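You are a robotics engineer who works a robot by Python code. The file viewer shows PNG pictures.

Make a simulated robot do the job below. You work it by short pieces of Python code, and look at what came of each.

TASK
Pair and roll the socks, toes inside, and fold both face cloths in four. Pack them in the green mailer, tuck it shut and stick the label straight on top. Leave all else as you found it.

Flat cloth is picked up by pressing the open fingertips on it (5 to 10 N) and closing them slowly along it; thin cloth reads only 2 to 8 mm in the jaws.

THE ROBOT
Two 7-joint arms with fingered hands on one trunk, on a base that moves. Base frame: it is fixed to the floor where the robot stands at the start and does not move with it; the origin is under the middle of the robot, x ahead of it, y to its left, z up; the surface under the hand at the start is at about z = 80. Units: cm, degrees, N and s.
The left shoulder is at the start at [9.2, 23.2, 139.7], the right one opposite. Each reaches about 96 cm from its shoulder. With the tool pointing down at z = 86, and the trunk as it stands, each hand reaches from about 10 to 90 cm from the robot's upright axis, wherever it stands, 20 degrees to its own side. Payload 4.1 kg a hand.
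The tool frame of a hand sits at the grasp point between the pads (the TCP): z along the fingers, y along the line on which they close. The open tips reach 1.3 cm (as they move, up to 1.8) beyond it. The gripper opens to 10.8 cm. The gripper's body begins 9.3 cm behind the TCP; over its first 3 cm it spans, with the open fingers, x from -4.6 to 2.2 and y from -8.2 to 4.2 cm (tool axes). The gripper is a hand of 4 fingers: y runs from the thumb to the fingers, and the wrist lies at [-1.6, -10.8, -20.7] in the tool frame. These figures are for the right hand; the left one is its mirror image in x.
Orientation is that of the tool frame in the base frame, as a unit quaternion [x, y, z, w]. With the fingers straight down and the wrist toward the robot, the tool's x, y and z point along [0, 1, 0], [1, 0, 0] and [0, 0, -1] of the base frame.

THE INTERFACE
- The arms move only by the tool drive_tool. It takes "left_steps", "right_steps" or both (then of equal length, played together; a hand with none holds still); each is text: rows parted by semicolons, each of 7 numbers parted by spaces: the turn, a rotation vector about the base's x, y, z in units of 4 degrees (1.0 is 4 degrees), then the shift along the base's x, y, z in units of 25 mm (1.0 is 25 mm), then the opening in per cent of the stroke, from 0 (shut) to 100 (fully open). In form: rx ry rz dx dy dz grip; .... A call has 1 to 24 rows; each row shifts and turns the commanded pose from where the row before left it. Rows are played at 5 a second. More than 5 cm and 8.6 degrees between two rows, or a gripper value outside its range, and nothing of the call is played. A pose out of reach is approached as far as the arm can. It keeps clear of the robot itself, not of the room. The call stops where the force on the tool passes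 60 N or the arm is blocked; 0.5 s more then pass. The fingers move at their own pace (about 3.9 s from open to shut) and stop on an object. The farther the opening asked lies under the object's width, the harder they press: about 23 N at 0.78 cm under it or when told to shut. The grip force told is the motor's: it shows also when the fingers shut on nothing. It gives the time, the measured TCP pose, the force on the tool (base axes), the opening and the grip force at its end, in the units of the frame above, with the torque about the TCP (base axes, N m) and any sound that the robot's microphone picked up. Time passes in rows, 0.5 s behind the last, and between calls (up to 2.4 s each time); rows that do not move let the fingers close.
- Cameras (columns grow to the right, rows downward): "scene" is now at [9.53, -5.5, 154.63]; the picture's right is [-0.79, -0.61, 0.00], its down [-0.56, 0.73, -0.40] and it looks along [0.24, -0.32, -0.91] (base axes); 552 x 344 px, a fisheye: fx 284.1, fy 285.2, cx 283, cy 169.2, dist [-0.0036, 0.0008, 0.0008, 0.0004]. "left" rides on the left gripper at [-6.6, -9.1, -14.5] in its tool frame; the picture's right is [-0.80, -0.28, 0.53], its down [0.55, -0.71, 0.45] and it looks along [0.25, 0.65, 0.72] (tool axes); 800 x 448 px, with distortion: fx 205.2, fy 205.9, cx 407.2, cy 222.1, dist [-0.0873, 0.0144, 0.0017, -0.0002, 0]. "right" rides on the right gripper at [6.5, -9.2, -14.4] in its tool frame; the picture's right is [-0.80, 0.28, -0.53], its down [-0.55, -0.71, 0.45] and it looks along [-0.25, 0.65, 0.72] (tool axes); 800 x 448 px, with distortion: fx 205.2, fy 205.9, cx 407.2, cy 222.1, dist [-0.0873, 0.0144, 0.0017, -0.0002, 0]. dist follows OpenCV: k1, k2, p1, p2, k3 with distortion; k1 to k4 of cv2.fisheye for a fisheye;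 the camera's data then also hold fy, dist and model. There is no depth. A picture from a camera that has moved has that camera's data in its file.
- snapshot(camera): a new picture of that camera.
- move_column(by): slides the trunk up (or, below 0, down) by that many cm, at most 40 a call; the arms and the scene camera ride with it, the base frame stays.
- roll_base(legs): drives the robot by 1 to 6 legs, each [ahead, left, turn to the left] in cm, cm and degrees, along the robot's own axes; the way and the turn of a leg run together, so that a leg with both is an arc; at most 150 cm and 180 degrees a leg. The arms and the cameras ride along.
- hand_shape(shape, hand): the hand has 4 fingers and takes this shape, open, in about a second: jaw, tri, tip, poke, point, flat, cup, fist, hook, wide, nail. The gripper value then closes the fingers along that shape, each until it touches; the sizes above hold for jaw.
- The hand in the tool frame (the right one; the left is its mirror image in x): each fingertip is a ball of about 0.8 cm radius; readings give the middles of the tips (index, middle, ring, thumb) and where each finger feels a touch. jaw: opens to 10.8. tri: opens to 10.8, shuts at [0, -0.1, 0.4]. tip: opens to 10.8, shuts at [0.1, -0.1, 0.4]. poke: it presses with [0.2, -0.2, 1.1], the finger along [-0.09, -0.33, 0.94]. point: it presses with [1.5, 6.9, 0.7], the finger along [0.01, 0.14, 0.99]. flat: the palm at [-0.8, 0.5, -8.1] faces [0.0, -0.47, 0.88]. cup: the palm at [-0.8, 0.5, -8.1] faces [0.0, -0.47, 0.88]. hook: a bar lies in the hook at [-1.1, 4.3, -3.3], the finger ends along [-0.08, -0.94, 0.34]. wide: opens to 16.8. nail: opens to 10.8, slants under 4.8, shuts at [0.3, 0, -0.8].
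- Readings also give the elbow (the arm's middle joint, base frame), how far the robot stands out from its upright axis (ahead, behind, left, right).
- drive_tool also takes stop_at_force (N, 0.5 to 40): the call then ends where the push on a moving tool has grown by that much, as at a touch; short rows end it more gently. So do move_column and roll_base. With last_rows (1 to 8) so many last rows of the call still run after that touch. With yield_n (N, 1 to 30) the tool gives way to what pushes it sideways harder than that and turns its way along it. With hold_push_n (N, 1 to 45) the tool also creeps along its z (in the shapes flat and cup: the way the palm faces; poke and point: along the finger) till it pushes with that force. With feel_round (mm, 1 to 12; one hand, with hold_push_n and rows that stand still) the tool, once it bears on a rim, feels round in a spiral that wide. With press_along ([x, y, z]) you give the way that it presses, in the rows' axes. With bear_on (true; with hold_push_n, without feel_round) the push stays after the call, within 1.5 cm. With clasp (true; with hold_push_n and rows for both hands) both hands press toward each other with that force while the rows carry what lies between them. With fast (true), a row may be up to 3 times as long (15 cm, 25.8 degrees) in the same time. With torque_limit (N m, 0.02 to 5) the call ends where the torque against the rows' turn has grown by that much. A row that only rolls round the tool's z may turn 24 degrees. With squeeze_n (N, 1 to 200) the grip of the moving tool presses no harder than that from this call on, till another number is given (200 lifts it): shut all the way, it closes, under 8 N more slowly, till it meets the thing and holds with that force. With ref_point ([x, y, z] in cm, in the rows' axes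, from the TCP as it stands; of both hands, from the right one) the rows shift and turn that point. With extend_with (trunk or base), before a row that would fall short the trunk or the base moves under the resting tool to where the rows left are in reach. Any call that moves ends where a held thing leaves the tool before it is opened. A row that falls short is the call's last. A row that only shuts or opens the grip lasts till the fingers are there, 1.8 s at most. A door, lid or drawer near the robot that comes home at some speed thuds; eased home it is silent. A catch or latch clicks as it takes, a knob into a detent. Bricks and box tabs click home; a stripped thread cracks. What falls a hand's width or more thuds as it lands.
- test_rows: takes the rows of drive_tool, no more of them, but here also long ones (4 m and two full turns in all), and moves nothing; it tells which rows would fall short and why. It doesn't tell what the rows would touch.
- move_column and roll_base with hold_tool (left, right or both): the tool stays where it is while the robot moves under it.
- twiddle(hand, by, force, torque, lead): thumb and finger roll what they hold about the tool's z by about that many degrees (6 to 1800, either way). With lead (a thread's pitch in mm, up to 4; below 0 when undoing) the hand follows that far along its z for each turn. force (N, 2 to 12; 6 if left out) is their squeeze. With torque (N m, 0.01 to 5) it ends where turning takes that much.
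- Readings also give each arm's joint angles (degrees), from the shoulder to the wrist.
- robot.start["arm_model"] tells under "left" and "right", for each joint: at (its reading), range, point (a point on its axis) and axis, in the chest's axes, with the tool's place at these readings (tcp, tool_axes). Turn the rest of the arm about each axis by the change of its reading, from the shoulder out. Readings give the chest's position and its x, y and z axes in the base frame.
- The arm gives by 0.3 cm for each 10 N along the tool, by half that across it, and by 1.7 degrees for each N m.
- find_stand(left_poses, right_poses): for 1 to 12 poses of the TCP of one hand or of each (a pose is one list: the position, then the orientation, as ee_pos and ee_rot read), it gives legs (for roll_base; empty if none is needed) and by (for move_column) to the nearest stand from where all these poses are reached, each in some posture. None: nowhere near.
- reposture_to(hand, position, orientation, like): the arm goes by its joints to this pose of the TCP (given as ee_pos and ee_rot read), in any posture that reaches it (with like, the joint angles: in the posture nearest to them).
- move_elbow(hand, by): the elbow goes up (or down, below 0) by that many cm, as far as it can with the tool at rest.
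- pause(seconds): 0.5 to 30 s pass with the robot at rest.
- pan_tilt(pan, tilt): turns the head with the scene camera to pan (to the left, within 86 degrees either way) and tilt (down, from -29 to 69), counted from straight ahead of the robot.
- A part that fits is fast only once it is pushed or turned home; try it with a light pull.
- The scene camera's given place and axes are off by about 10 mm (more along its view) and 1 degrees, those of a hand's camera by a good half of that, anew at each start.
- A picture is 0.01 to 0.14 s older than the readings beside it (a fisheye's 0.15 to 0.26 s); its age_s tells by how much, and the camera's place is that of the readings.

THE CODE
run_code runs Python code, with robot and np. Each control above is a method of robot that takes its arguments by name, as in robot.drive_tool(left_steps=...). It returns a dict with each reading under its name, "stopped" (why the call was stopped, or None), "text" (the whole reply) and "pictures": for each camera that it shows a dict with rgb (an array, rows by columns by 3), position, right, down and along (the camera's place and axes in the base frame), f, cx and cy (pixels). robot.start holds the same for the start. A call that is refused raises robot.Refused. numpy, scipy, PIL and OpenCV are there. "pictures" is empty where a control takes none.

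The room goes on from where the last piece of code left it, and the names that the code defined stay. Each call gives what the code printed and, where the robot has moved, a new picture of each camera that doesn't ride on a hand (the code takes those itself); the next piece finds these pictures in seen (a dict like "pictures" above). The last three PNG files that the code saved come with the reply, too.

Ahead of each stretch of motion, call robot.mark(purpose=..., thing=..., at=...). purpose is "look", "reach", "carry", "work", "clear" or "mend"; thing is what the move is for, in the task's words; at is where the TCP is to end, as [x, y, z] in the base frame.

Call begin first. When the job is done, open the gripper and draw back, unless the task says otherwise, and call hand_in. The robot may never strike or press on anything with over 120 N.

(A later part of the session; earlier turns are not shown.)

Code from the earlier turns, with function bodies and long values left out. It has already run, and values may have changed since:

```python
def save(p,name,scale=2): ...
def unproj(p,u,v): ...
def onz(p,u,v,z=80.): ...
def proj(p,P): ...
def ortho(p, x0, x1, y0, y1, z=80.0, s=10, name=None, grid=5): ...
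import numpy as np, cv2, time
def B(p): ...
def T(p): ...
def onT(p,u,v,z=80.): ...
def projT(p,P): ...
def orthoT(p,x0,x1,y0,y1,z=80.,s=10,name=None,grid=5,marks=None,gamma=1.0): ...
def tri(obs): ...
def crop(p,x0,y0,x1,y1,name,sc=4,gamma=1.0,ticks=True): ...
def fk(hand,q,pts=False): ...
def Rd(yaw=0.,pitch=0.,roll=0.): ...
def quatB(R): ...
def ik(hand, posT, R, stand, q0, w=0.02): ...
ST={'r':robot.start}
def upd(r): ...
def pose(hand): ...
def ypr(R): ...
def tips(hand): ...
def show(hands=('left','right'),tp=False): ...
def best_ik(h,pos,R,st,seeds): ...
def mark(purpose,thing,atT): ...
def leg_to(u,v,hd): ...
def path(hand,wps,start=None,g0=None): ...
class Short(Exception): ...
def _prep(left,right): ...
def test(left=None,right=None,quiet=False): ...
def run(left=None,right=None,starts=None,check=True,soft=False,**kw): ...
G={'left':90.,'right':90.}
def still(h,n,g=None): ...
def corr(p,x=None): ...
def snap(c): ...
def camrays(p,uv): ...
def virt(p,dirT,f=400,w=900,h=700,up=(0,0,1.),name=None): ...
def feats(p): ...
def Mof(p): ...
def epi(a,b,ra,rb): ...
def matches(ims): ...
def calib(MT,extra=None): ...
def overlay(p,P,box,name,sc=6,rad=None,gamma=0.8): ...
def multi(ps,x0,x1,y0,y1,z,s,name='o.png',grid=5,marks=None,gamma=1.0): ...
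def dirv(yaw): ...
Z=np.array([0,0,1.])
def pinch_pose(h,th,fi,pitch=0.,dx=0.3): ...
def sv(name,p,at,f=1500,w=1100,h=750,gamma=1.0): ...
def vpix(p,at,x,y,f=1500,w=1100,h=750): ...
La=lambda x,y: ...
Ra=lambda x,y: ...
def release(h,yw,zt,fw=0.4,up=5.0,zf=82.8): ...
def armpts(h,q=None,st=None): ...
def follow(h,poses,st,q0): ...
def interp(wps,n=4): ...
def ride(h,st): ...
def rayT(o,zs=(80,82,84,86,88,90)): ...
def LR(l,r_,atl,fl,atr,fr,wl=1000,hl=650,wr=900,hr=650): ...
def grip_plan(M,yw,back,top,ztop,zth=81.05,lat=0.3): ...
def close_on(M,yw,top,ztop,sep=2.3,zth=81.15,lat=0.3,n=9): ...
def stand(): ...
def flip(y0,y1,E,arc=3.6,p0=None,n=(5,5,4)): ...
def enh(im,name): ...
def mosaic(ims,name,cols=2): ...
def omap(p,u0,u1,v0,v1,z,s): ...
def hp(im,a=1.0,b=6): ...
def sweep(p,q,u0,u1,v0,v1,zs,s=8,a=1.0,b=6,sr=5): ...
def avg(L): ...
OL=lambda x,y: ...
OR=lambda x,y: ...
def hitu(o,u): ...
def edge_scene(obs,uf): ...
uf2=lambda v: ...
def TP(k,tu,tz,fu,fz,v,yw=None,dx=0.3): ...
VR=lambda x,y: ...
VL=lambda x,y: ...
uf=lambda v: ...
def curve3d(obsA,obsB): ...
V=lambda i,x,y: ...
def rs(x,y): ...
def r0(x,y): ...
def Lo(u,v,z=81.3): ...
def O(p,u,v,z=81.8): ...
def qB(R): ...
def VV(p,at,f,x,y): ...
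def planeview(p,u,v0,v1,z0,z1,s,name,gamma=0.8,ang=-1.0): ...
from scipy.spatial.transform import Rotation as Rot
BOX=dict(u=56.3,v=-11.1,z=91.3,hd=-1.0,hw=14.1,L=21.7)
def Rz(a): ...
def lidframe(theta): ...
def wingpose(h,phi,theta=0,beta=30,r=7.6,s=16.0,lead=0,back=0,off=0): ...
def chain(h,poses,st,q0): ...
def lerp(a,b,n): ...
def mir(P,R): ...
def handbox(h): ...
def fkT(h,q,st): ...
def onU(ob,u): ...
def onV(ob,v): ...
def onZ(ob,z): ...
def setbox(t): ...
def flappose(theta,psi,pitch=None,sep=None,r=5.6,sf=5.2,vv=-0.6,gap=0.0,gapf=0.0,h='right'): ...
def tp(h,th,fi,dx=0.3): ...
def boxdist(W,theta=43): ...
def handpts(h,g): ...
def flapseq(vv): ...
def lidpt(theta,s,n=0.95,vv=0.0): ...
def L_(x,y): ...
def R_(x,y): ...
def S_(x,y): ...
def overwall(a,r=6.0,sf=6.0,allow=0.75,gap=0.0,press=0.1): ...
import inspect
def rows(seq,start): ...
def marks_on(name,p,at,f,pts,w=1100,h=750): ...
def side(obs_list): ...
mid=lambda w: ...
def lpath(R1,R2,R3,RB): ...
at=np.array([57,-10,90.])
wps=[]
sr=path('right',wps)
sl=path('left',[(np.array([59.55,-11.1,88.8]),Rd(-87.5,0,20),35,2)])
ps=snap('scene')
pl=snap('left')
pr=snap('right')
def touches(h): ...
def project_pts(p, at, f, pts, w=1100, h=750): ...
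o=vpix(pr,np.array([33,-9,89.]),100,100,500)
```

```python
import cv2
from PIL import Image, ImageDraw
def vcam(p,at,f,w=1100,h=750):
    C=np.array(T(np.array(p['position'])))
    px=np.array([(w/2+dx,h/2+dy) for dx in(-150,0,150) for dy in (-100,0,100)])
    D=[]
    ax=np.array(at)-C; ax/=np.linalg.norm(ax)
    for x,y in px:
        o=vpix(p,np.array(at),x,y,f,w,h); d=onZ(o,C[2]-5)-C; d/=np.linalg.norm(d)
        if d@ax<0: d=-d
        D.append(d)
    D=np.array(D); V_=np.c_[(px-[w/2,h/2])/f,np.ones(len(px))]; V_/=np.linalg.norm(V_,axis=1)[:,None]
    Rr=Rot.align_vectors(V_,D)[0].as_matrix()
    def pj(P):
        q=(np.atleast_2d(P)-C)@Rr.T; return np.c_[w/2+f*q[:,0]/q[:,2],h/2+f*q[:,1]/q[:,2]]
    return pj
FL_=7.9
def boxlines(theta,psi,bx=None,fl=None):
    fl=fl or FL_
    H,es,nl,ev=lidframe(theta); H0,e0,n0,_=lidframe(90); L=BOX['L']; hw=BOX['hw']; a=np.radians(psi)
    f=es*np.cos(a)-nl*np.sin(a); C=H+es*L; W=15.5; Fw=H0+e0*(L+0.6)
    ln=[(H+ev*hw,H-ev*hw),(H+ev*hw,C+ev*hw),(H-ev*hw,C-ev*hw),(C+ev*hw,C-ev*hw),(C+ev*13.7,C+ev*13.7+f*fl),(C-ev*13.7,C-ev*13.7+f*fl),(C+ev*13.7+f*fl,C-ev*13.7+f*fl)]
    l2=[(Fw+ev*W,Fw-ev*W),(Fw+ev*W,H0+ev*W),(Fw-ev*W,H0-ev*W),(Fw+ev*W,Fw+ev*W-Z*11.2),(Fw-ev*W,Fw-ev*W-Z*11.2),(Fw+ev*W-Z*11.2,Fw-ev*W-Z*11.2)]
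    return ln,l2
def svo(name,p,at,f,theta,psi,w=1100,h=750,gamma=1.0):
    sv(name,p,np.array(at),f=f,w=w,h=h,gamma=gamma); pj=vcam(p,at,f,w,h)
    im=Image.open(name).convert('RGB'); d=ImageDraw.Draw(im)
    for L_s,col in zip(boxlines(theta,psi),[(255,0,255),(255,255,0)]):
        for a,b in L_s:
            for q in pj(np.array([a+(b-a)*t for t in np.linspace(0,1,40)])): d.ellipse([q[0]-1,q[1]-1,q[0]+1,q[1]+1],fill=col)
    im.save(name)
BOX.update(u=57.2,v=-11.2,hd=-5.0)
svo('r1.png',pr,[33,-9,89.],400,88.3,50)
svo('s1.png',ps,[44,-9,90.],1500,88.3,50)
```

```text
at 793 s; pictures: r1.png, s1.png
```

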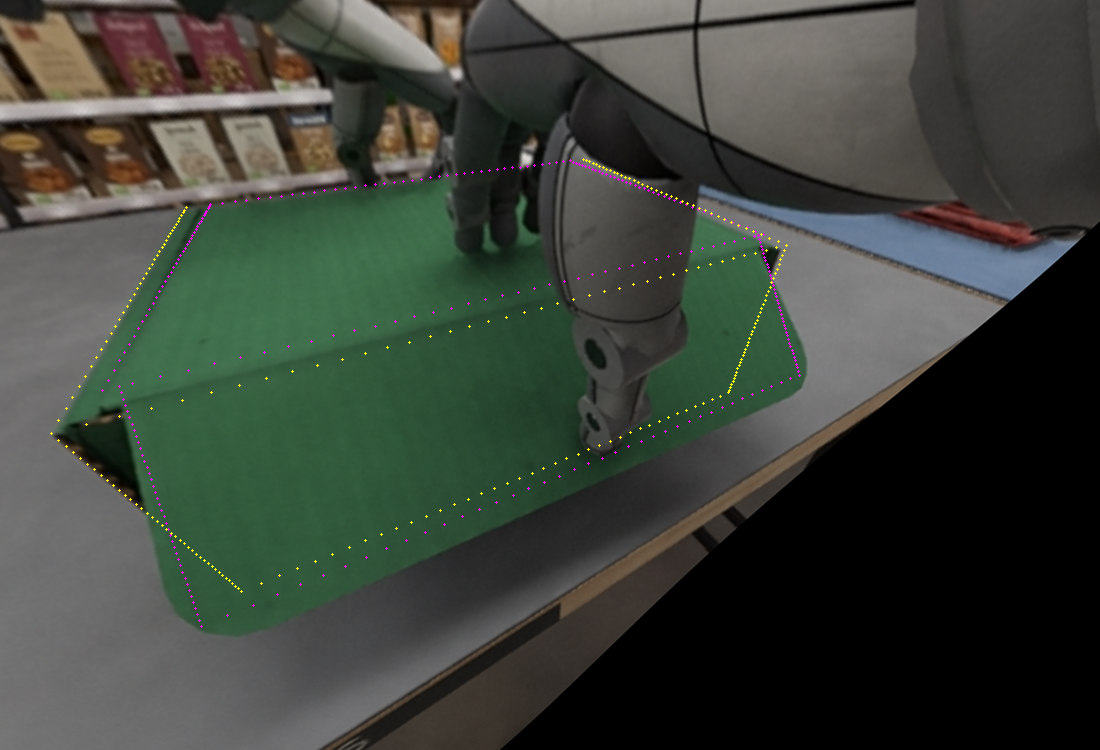

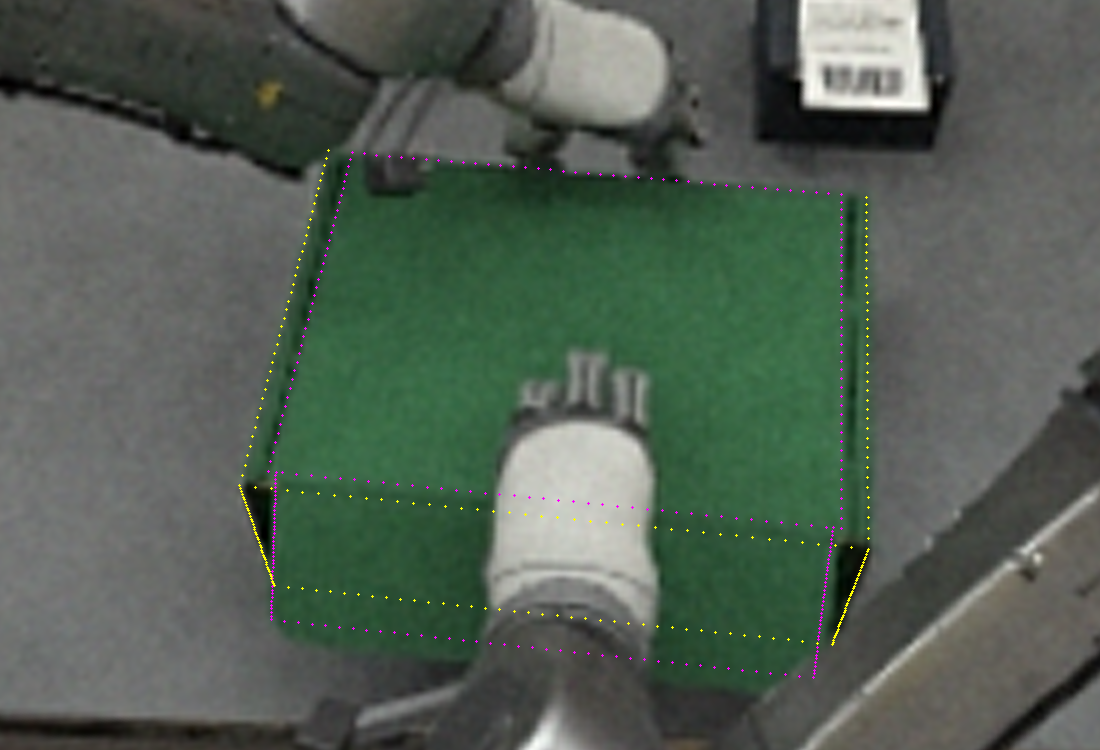

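```python
BOX.update(u=57.2,v=-11.2,hd=-5.0,L=22.05)
def thumbpose(theta,psi,r=6.0,pitch=27,g=92,defl=0.7,vv=-0.3):
    H,es,nl,ev=lidframe(theta); C=H+es*BOX['L']+ev*vv; a=np.radians(psi)
    f=es*np.cos(a)-nl*np.sin(a); nf=nl*np.cos(a)+es*np.sin(a)
    th=C+f*r+nf*0.9
    R=Rd(BOX['hd'],pitch,0); w=0.054*g+0.72
    P=th-R@np.array([-0.65,-w-defl,0.25])
    fi=P+R@np.array([0.8,w,0.5])
    return P,R,g,th,(fi-H)@nl-0.95,C+f*FL_
print(tips('right')[3])
for t_,psi,pt,g in [(89.3,42,25,86),(89,50,27,88),(88.3,58,29,88),(87.2,66,30,88),(85,75,30,86),(81,85,30,82),(75,95,28,76),(69,104,25,72),(66,107,23,70),(69,107,26,70),(72,107,29,70)]:
    o=thumbpose(t_,psi,6.0,pt,g); print(t_,psi,o[0].round(2),'thumb',o[3].round(2),'fing clr',round(o[4],2),'tip',o[5].round(2))
H,es,nl,ev=lidframe(90); print('wall outer',(H+es*22.5).round(2))
```

```text
[30.22 -9.58 87.95]
89.3 42 [35.55 -8.95 90.97] thumb [30.13 -9.13 88.19] fing clr 0.43 tip [29.3  -9.06 86.26]
89 50 [36.04 -9.   90.67] thumb [30.61 -9.18 87.65] fing clr 0.28 tip [30.05 -9.13 85.62]
88.3 58 [36.47 -9.03 90.57] thumb [31.16 -9.22 87.36] fing clr 0.17 tip [30.85 -9.2  85.28]
87.2 66 [37.   -9.08 90.63] thumb [31.74 -9.27 87.33] fing clr 0.03 tip [31.69 -9.27 85.23]
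85 75 [37.57 -9.13 91.04] thumb [32.4  -9.33 87.79] fing clr -0.16 tip [32.6  -9.35 85.7 ]
81 85 [38.14 -9.18 92.19] thumb [33.16 -9.4  89.05] fing clr -0.12 tip [33.57 -9.43 86.98]
75 95 [38.83 -9.24 93.97] thumb [34.04 -9.47 91.15] fing clr -0.13 tip [34.59 -9.52 89.13]
69 104 [39.79 -9.33 95.73] thumb [35.05 -9.56 93.26] fing clr -0.03 tip [35.71 -9.62 91.26]
66 107 [40.22 -9.36 96.58] thumb [35.49 -9.6  94.32] fing clr -0.03 tip [36.15 -9.66 92.33]
69 107 [39.96 -9.34 95.68] thumb [35.36 -9.59 93.18] fing clr -0.03 tip [36.12 -9.66 91.22]
72 107 [39.75 -9.32 94.77] thumb [35.28 -9.58 92.03] fing clr -0.03 tip [36.15 -9.66 90.12]
wall outer [34.79 -9.24 91.2 ]
at 793 s; pictures: none, as the robot has not moved
```

```python
wps=[]
for t_,psi,pt,g in [(89,50,27,88),(88.3,58,29,89),(87.2,66,30.5,89)]:
    o=thumbpose(t_,psi,6.0,pt,g); wps.append((o[0],o[1],g,3))
sr=path('right',wps)
print(test(right=sr))
mark('work','mailer front flap',wps[-1][0])
r=run(right=sr,stop_at_force=15)
show()
print(tips('right'),[None if t is None else t.round(2) for t in touches('left')+touches('right')])
ps=snap('scene'); pl=snap('left'); pr=snap('right')
svo('r1.png',pr,[33,-9,89.],400,87.2,66)
svo('s1.png',ps,[44,-9,90.],1500,87.2,66)
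```

```text
TEST(9 of 9 rows): every row is in reach
True
t 795.4 stopped None stand [-14.14 -10.56  -0.1  137.83]
  left [ 59.8  -11.08  88.89] ypr [-87.5  -0.   19.7] F [ 8.3 -2.7  0.9] w 3.62 gf 1.0 q [  77.   21. -125.   55.   22.   14.   47.]
  right [36.87 -9.04 90.55] ypr [-5.  30.1  0.2] F [-11.3  -0.2   0.3] w 9.66 gf 0.1 q [  62.   16. -122.  104.   -5. -105.  138.]
   * left_touch: [[-1.58, 3.82, -2.77], -, -, [-0.64, -3.68, -2.39]]
   * right_touch: [-, -, -, [-0.67, -5.41, 0.71]]
   * right joints allow a turn about the tool's z of: [70.0, -240.0]
[[ 42.06  -8.6   92.97]
 [ 41.69 -10.49  92.9 ]
 [ 41.31 -12.16  93.29]
 [ 32.05  -9.29  87.64]] [array([ 57.55, -15.  ,  90.96]), None, None, array([58.23, -7.47, 90.93]), None, None, None, array([32.51, -9.32, 87.22])]
at 796 s; pictures: scene, r1.png, s1.png
```

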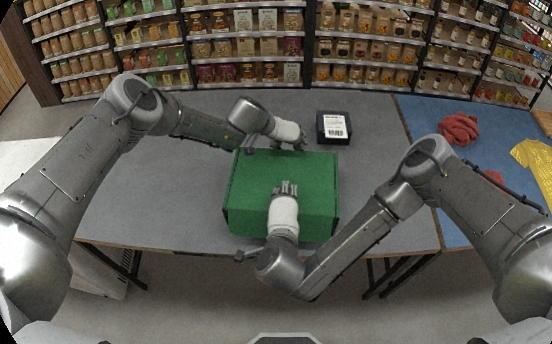

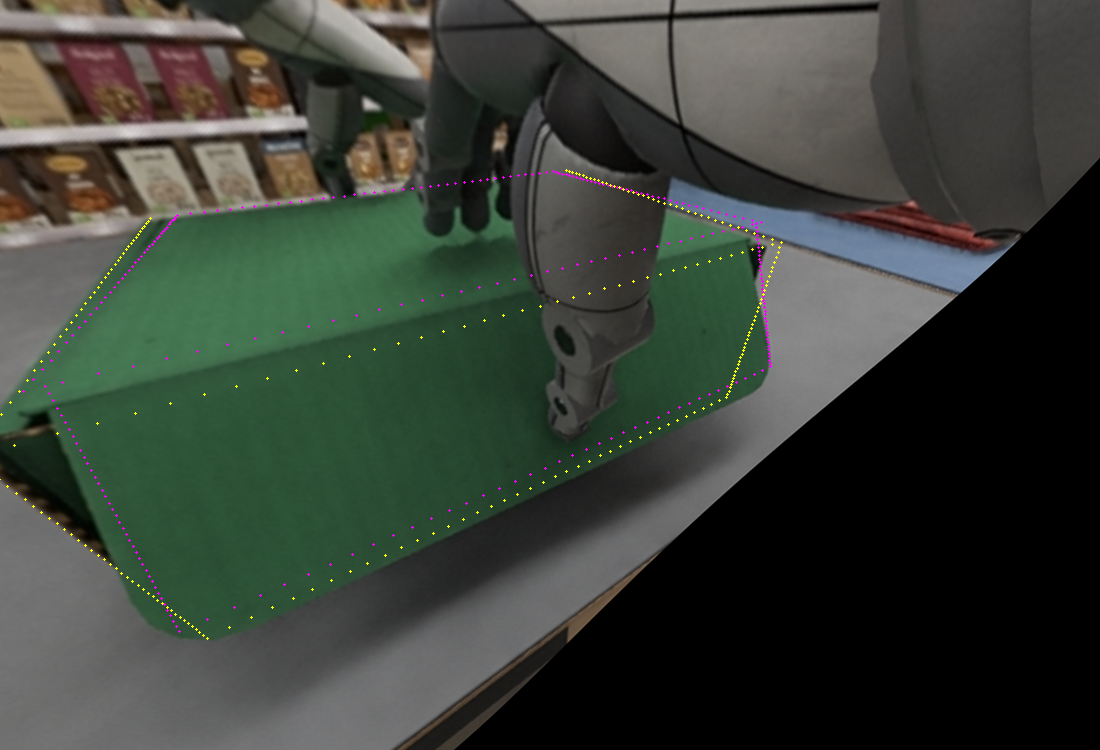

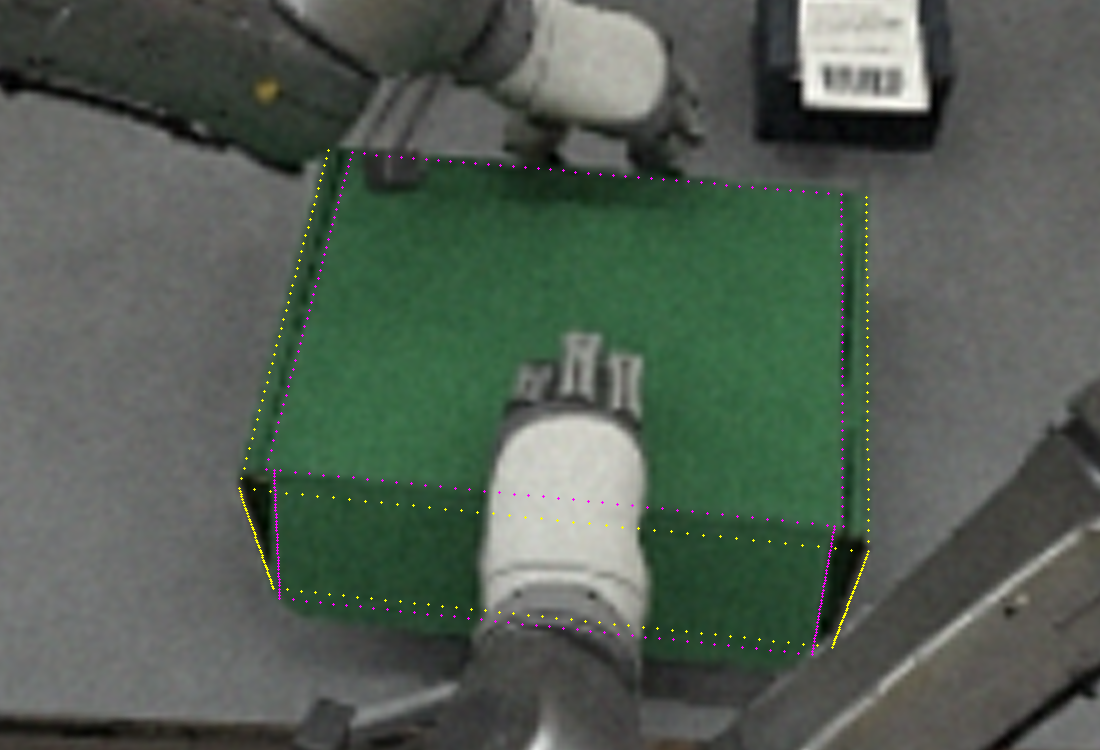

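```python
pr=avg('right',6) if 'avg' in globals() else pr
sv('r1.png',pr,np.array([37,4.5,91.]),f=1200,gamma=0.8)
sv('r2.png',pr,np.array([34,-23,90.5]),f=2200,gamma=0.8)
sv('l1.png',pl,np.array([37,-8,91.]),f=500,gamma=0.8)
```

```text
Traceback (most recent call last):
  File "code262", line 2, in <module>
    pr=avg('right',6) if 'avg' in globals() else pr
       ~~~^^^^^^^^^^^
TypeError: avg() takes 1 positional argument but 2 were given
at 796 s; pictures: none, as the robot has not moved
```

```python
pr=avg([snap('right') for _ in range(6)])
sv('r1.png',pr,np.array([37,4.5,91.]),f=1200,gamma=0.8)
sv('r2.png',pr,np.array([34,-23,90.5]),f=2200,gamma=0.8)
sv('l1.png',pl,np.array([37,-8,91.]),f=500,gamma=0.8)
```

```text
at 796 s; pictures: r1.png, r2.png, l1.png
```

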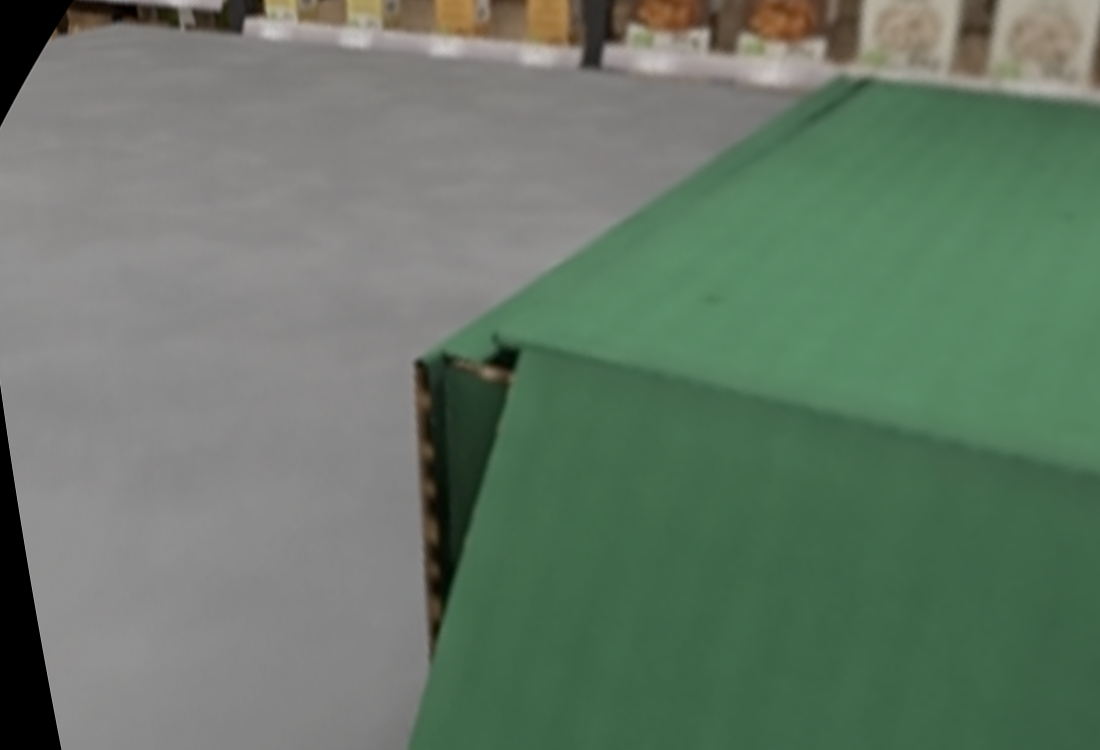

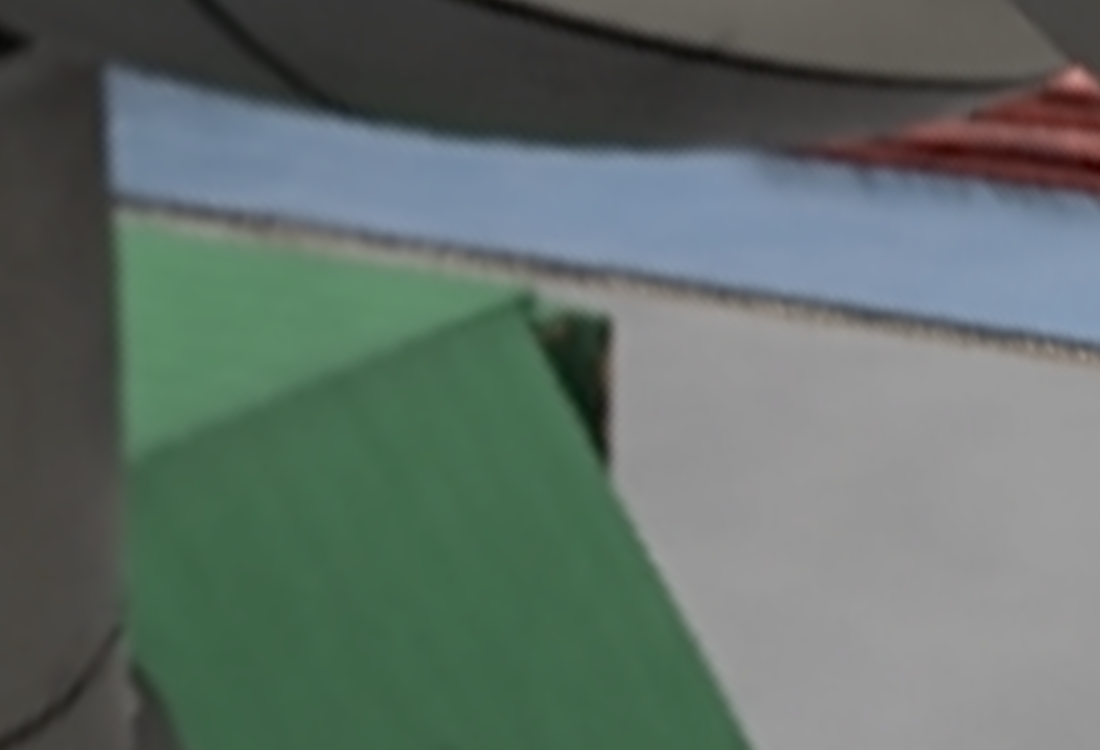

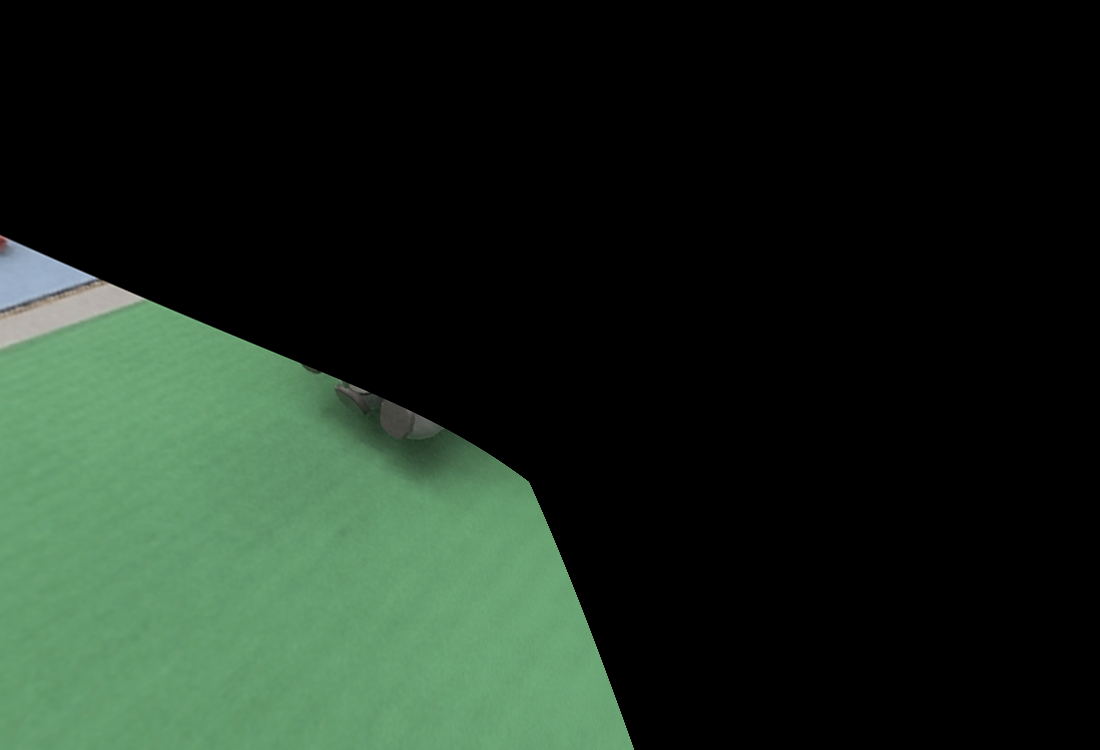

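```python
BOX.update(u=57.55,v=-11.2,hd=-5.0,L=22.05)
def thumbpt(theta,psi,r,vv=0.0):
    H,es,nl,ev=lidframe(theta); C=H+es*BOX['L']+ev*vv; a=np.radians(psi)
    f=es*np.cos(a)-nl*np.sin(a); nf=nl*np.cos(a)+es*np.sin(a)
    return C+f*r+nf*0.9
P0,R0_=pose('right')[:2]; th0=tips('right')[3]; TH_TOOL=R0_.T@(th0-P0)
print(thumbpt(88.7,60.2,5.28),th0)
wps=[]
for t_,psi,rr in [(87.8,70,5.2),(86,78,5.1),(83,85,5.0)]:
    th=thumbpt(t_,psi,rr); wps.append((th-R0_@TH_TOOL,R0_,G['right'],3)); print(th.round(2))
sr=path('right',wps)
print(test(right=sr))
mark('work','mailer front flap',wps[-1][0])
r=run(right=sr,stop_at_force=15)
show()
print(tips('right'),[None if t is None else t.round(2) for t in touches('left')+touches('right')])
ps=snap('scene'); pl=snap('left'); pr=snap('right')
svo('r1.png',pr,[35,-6,89.],330,83,85)
svo('s1.png',ps,[44,-9,90.],1500,83,85)
```

```text
[32.1  -8.97 87.64] [32.05 -9.29 87.64]
[32.81 -9.04 87.57]
[33.38 -9.08 88.08]
[33.84 -9.13 89.18]
TEST(9 of 9 rows): every row is in reach
True
t 797.8 stopped None stand [-14.11 -10.55  -0.1  137.83]
  left [ 59.98 -11.    88.91] ypr [-87.5  -0.2  19.7] F [13.1 -2.9 -0.2] w 3.7 gf 0.5 q [  77.   20. -126.   55.   22.   15.   47.]
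  right [38.57 -8.79 92.11] ypr [-4.9 29.7  0.3] F [-18.2  -0.3  -1.5] w 9.68 gf 0.1 q [  64.   17. -119.  104.   -4. -104.  136.]
   * left_touch: [[-1.56, 3.77, -2.82], -, -, [-0.68, -3.69, -2.35]]
   * right_touch: [-, -, -, [-0.71, -5.51, 0.74]]
   * right joints allow a turn about the tool's z of: [70.0, -250.0]
[[ 43.77  -8.35  94.5 ]
 [ 43.4  -10.24  94.42]
 [ 43.03 -11.91  94.81]
 [ 33.65  -9.01  89.09]] [array([ 57.73, -14.88,  91.03]), None, None, array([58.39, -7.38, 90.9 ]), None, None, None, array([34.1 , -9.1 , 88.74])]
at 798 s; pictures: scene, r1.png, s1.png
```

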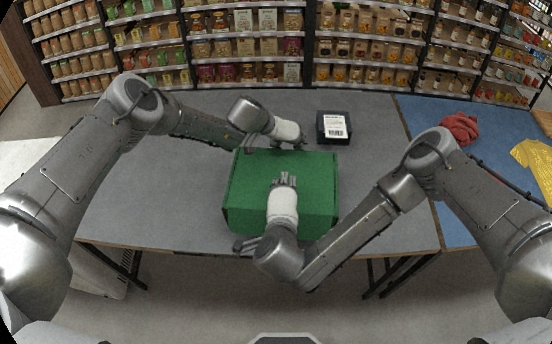

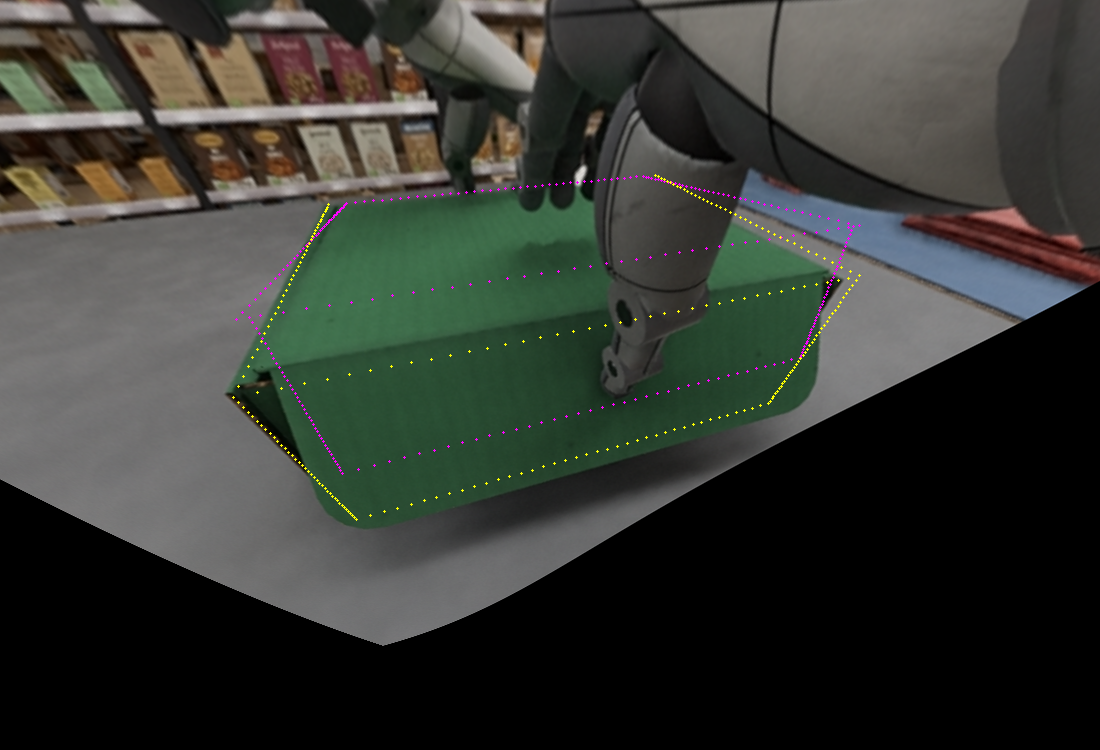

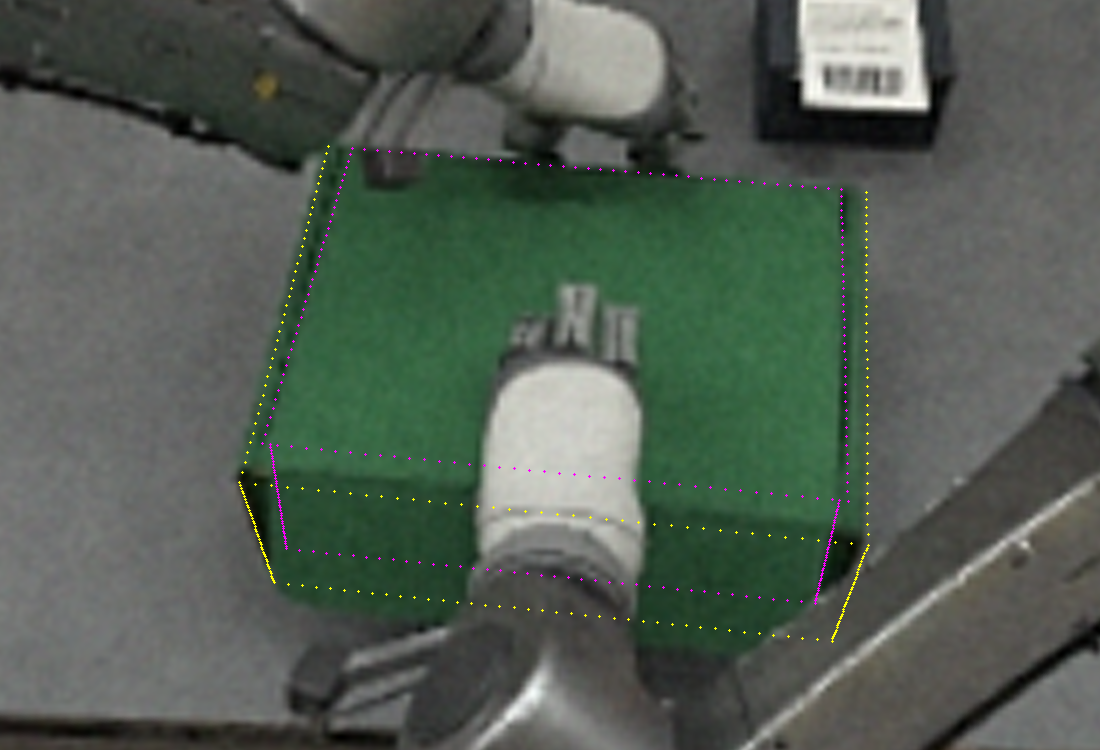

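```python
BOX.update(u=57.6)
R1=Rd(-5,35,0)
wps=[]
for th,RR,n_ in [(np.array([32.55,-9.1,87.3]),Rd(-5,34,0),4),(np.array([33.1,-9.1,87.05]),R1,2),(np.array([33.75,-9.1,87.05]),R1,3)]:
    wps.append((th-RR@TH_TOOL,RR,G['right'],n_))
sr=path('right',wps)
print(test(right=sr))
mark('work','mailer front flap',wps[-1][0])
r=run(right=sr,stop_at_force=20)
show()
print(tips('right'),[None if t is None else t.round(2) for t in touches('left')+touches('right')])
ps=snap('scene'); pl=snap('left'); pr=snap('right')
svo('r1.png',pr,[35,-6,89.],330,87,78)
svo('s1.png',ps,[44,-9,90.],1500,87,78)
```

```text
TEST(9 of 9 rows): every row is in reach
True
STOPPED stopped in row 5 (right hand): the force on the tool changed by as much as was asked; the commanded pose now lies on the row's line, as far along as the tool got
t 799.4 stopped stopped in row 5 (right hand): the force on the tool changed by as much as was asked; the commanded pose now lies on the row's line, as far along as the tool got stand [-14.22 -10.55  -0.1  137.79]
  left [ 60.08 -10.95  89.05] ypr [-87.5  -0.3  19.5] F [ 2.8 -0.9 -1.1] w 3.78 gf 0.6 q [  77.   20. -126.   54.   22.   15.   47.]
  right [37.08 -8.71 91.72] ypr [-4.8 32.3 -0.3] F [-6.8  0.2  7.3] w 9.73 gf 0.0 q [  62.   16. -120.  104.   -7. -107.  136.]
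   * left_touch: [[-1.78, 3.74, -2.73], -, -, [-0.79, -3.85, -2.28]]
   * right_touch: [-, -, -, [-0.49, -4.35, 1.01]]
   * right joints allow a turn about the tool's z of: [70.0, -220.0]
   * stopped in row 5 (right hand): the force on the tool changed by as much as was asked; the commanded pose now lies on the row's line, as far along as the tool got
[[ 42.17  -8.22  94.33]
 [ 41.81 -10.12  94.27]
 [ 41.42 -11.78  94.66]
 [ 33.38  -8.97  88.85]] [array([ 57.66, -14.81,  91.01]), None, None, array([58.4 , -7.18, 90.95]), None, None, None, array([33.91, -8.95, 88.55])]
at 800 s; pictures: scene, r1.png, s1.png
```

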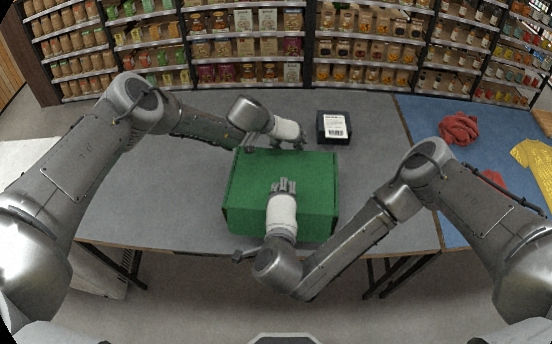

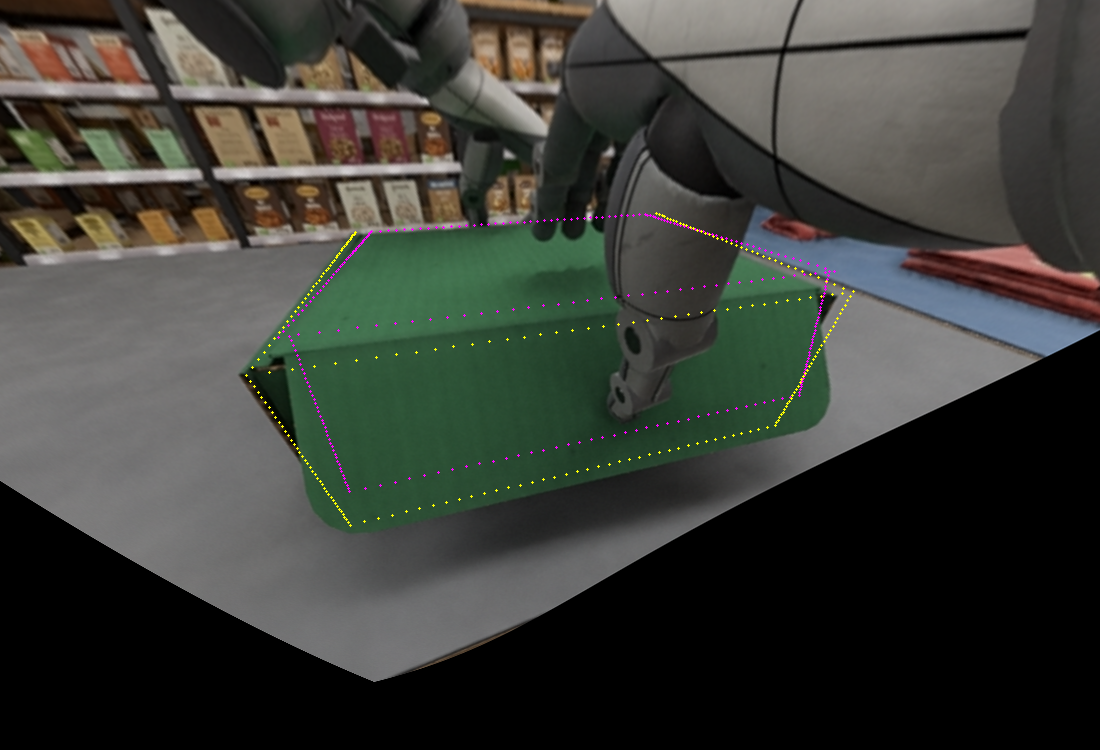

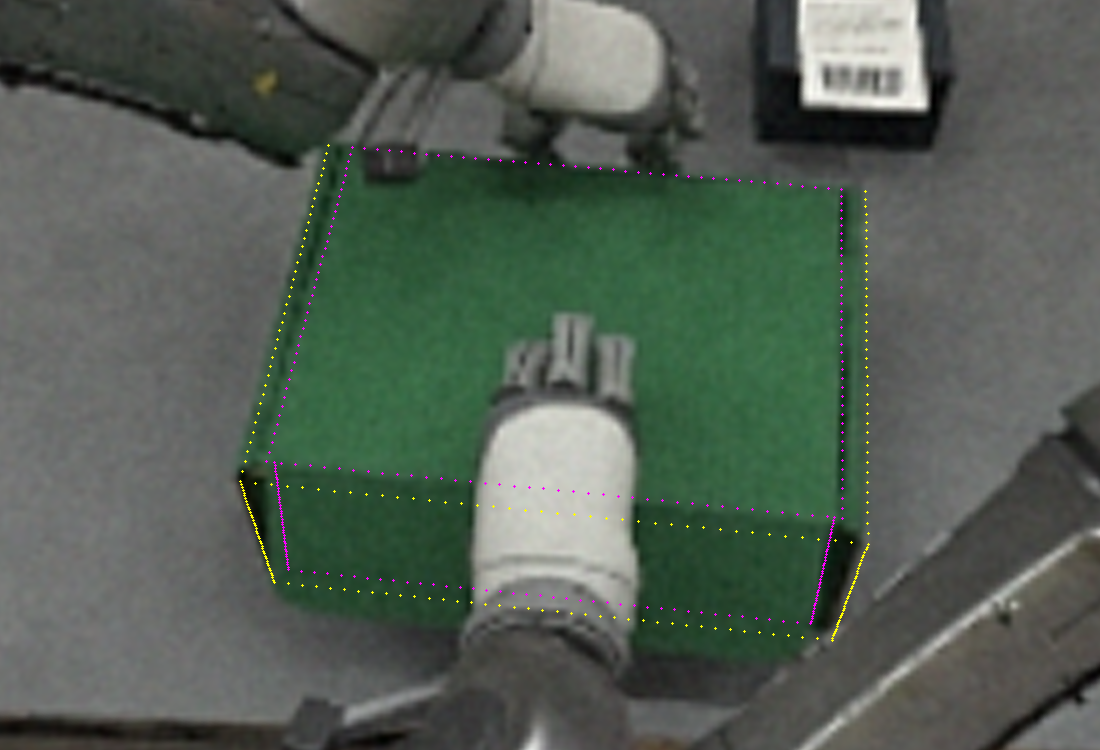

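```python
R1=Rd(-5,28,0)
wps=[]
for th,RR,n_ in [(np.array([33.75,-9.1,88.85]),Rd(-5,30,0),3),(np.array([34.15,-9.1,89.05]),R1,2),(np.array([34.45,-9.1,89.8]),R1,3)]:
    wps.append((th-RR@TH_TOOL,RR,G['right'],n_))
sr=path('right',wps)
print(test(right=sr))
mark('work','mailer front flap',wps[-1][0])
r=run(right=sr,stop_at_force=26)
show()
print(tips('right'),[None if t is None else t.round(2) for t in touches('left')+touches('right')])
ps=snap('scene'); pl=snap('left'); pr=snap('right')
svo('r1.png',pr,[35,-6,89.],330,87,77)
sv('r2.png',pr,np.array([37,4.5,91.]),f=1200,gamma=0.8)
```

```text
TEST(8 of 8 rows): every row is in reach
True
t 802.4 stopped None stand [-14.1  -10.56  -0.1  137.8 ]
  left [ 60.35 -10.88  89.06] ypr [-87.3  -0.2  19.5] F [ 8.7 -1.9 -0.6] w 3.79 gf 0.5 q [  77.   20. -126.   54.   22.   15.   48.]
  right [39.17 -8.78 92.29] ypr [-4.8 28.1 -0.1] F [-13.4   1.5  -0.5] w 9.7 gf 0.0 q [  63.   19. -117.  105.   -4. -102.  134.]
   * left_touch: [[-1.64, 3.79, -2.62], -, -, [-0.7, -3.73, -2.32]]
   * right_touch: [-, -, -, [-0.72, -5.62, 0.7]]
   * right joints allow a turn about the tool's z of: [70.0, -250.0]
[[ 44.44  -8.31  94.52]
 [ 44.07 -10.21  94.47]
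 [ 43.71 -11.87  94.88]
 [ 33.97  -9.1   89.32]] [array([ 58.12, -14.79,  90.97]), None, None, array([58.74, -7.23, 91.03]), None, None, None, array([34.5 , -9.11, 89.03])]
at 803 s; pictures: scene, r1.png, r2.png
```

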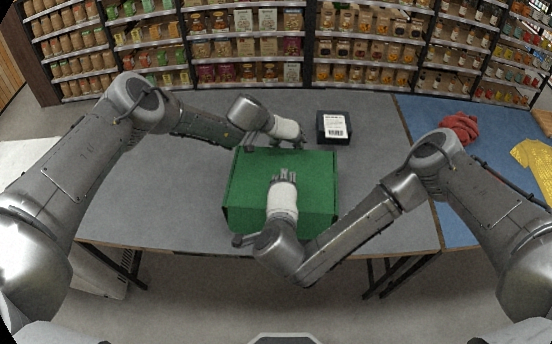

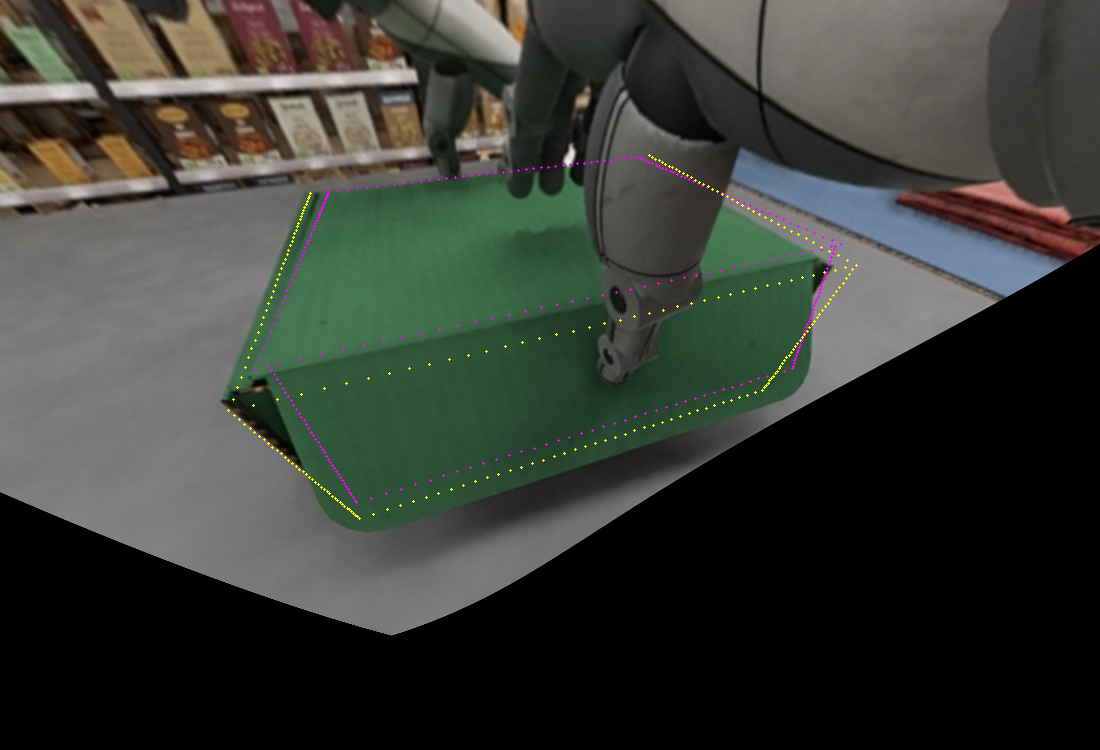

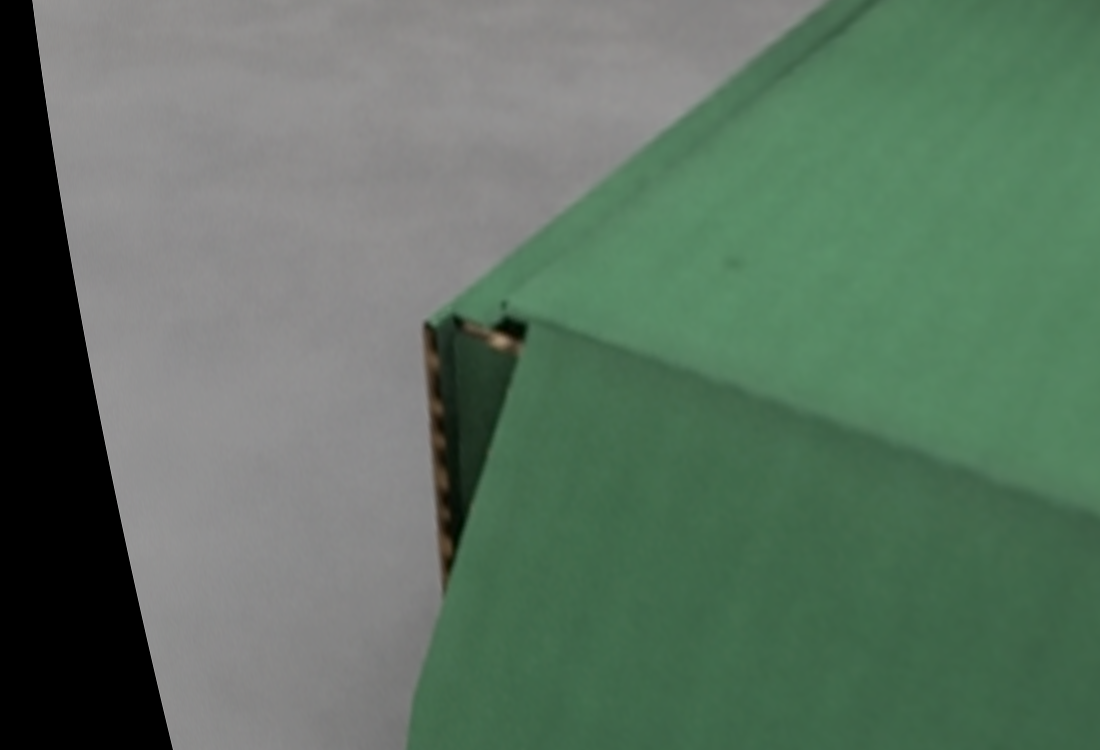

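```python
pR,RR=pose('right')[:2]; pL,RL=pose('left')[:2]
eu=dirv(-5)
sr=path('right',[(pR+eu*0.25+Z*0.1,RR,G['right'],2),(pR+eu*0.55+Z*0.7,RR,G['right'],3)])
sl=path('left',[(pL-eu*0.55,RL,G['left'],2),(pL-eu*0.75,RL,G['left'],3)])
print(test(left=sl,right=sr))
mark('work','mailer front flap',sr[-1][0])
r=run(left=sl,right=sr,stop_at_force=16)
show()
print(tips('right'),[None if t is None else t.round(2) for t in touches('left')+touches('right')])
ps=snap('scene'); pl=snap('left'); pr=snap('right')
svo('r1.png',pr,[35,-6,89.],330,87,77)
sv('r2.png',pr,np.array([37,4.5,91.]),f=1200,gamma=0.8)
```

```text
TEST(5 of 5 rows): every row is in reach
True
t 804.0 stopped None stand [-14.06 -10.55  -0.1  137.87]
  left [ 59.88 -10.75  89.15] ypr [-87.3  -0.3  19.5] F [17.5 -1.4  0.7] w 3.81 gf 0.3 q [  77.   21. -126.   56.   22.   14.   47.]
  right [39.46 -8.77 92.9 ] ypr [-4.9 27.5 -0.1] F [-19.2   0.9  -1.7] w 9.78 gf 0.0 q [  64.   19. -116.  106.   -3. -101.  134.]
   * left_touch: [[-1.64, 3.87, -2.6], -, -, [-0.58, -3.69, -2.19]]
   * right_touch: [-, -, -, [-0.69, -5.68, 0.64]]
   * left joints allow a turn about the tool's z of: [30.0, -40.0]
   * right joints allow a turn about the tool's z of: [70.0, -250.0]
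[[ 44.75  -8.31  95.09]
 [ 44.38 -10.21  95.04]
 [ 44.02 -11.88  95.45]
 [ 34.18  -9.01  89.98]] [array([ 57.66, -14.74,  91.03]), None, None, array([58.42, -7.14, 91.04]), None, None, None, array([34.68, -9.05, 89.71])]
at 805 s; pictures: scene, r1.png, r2.png
```

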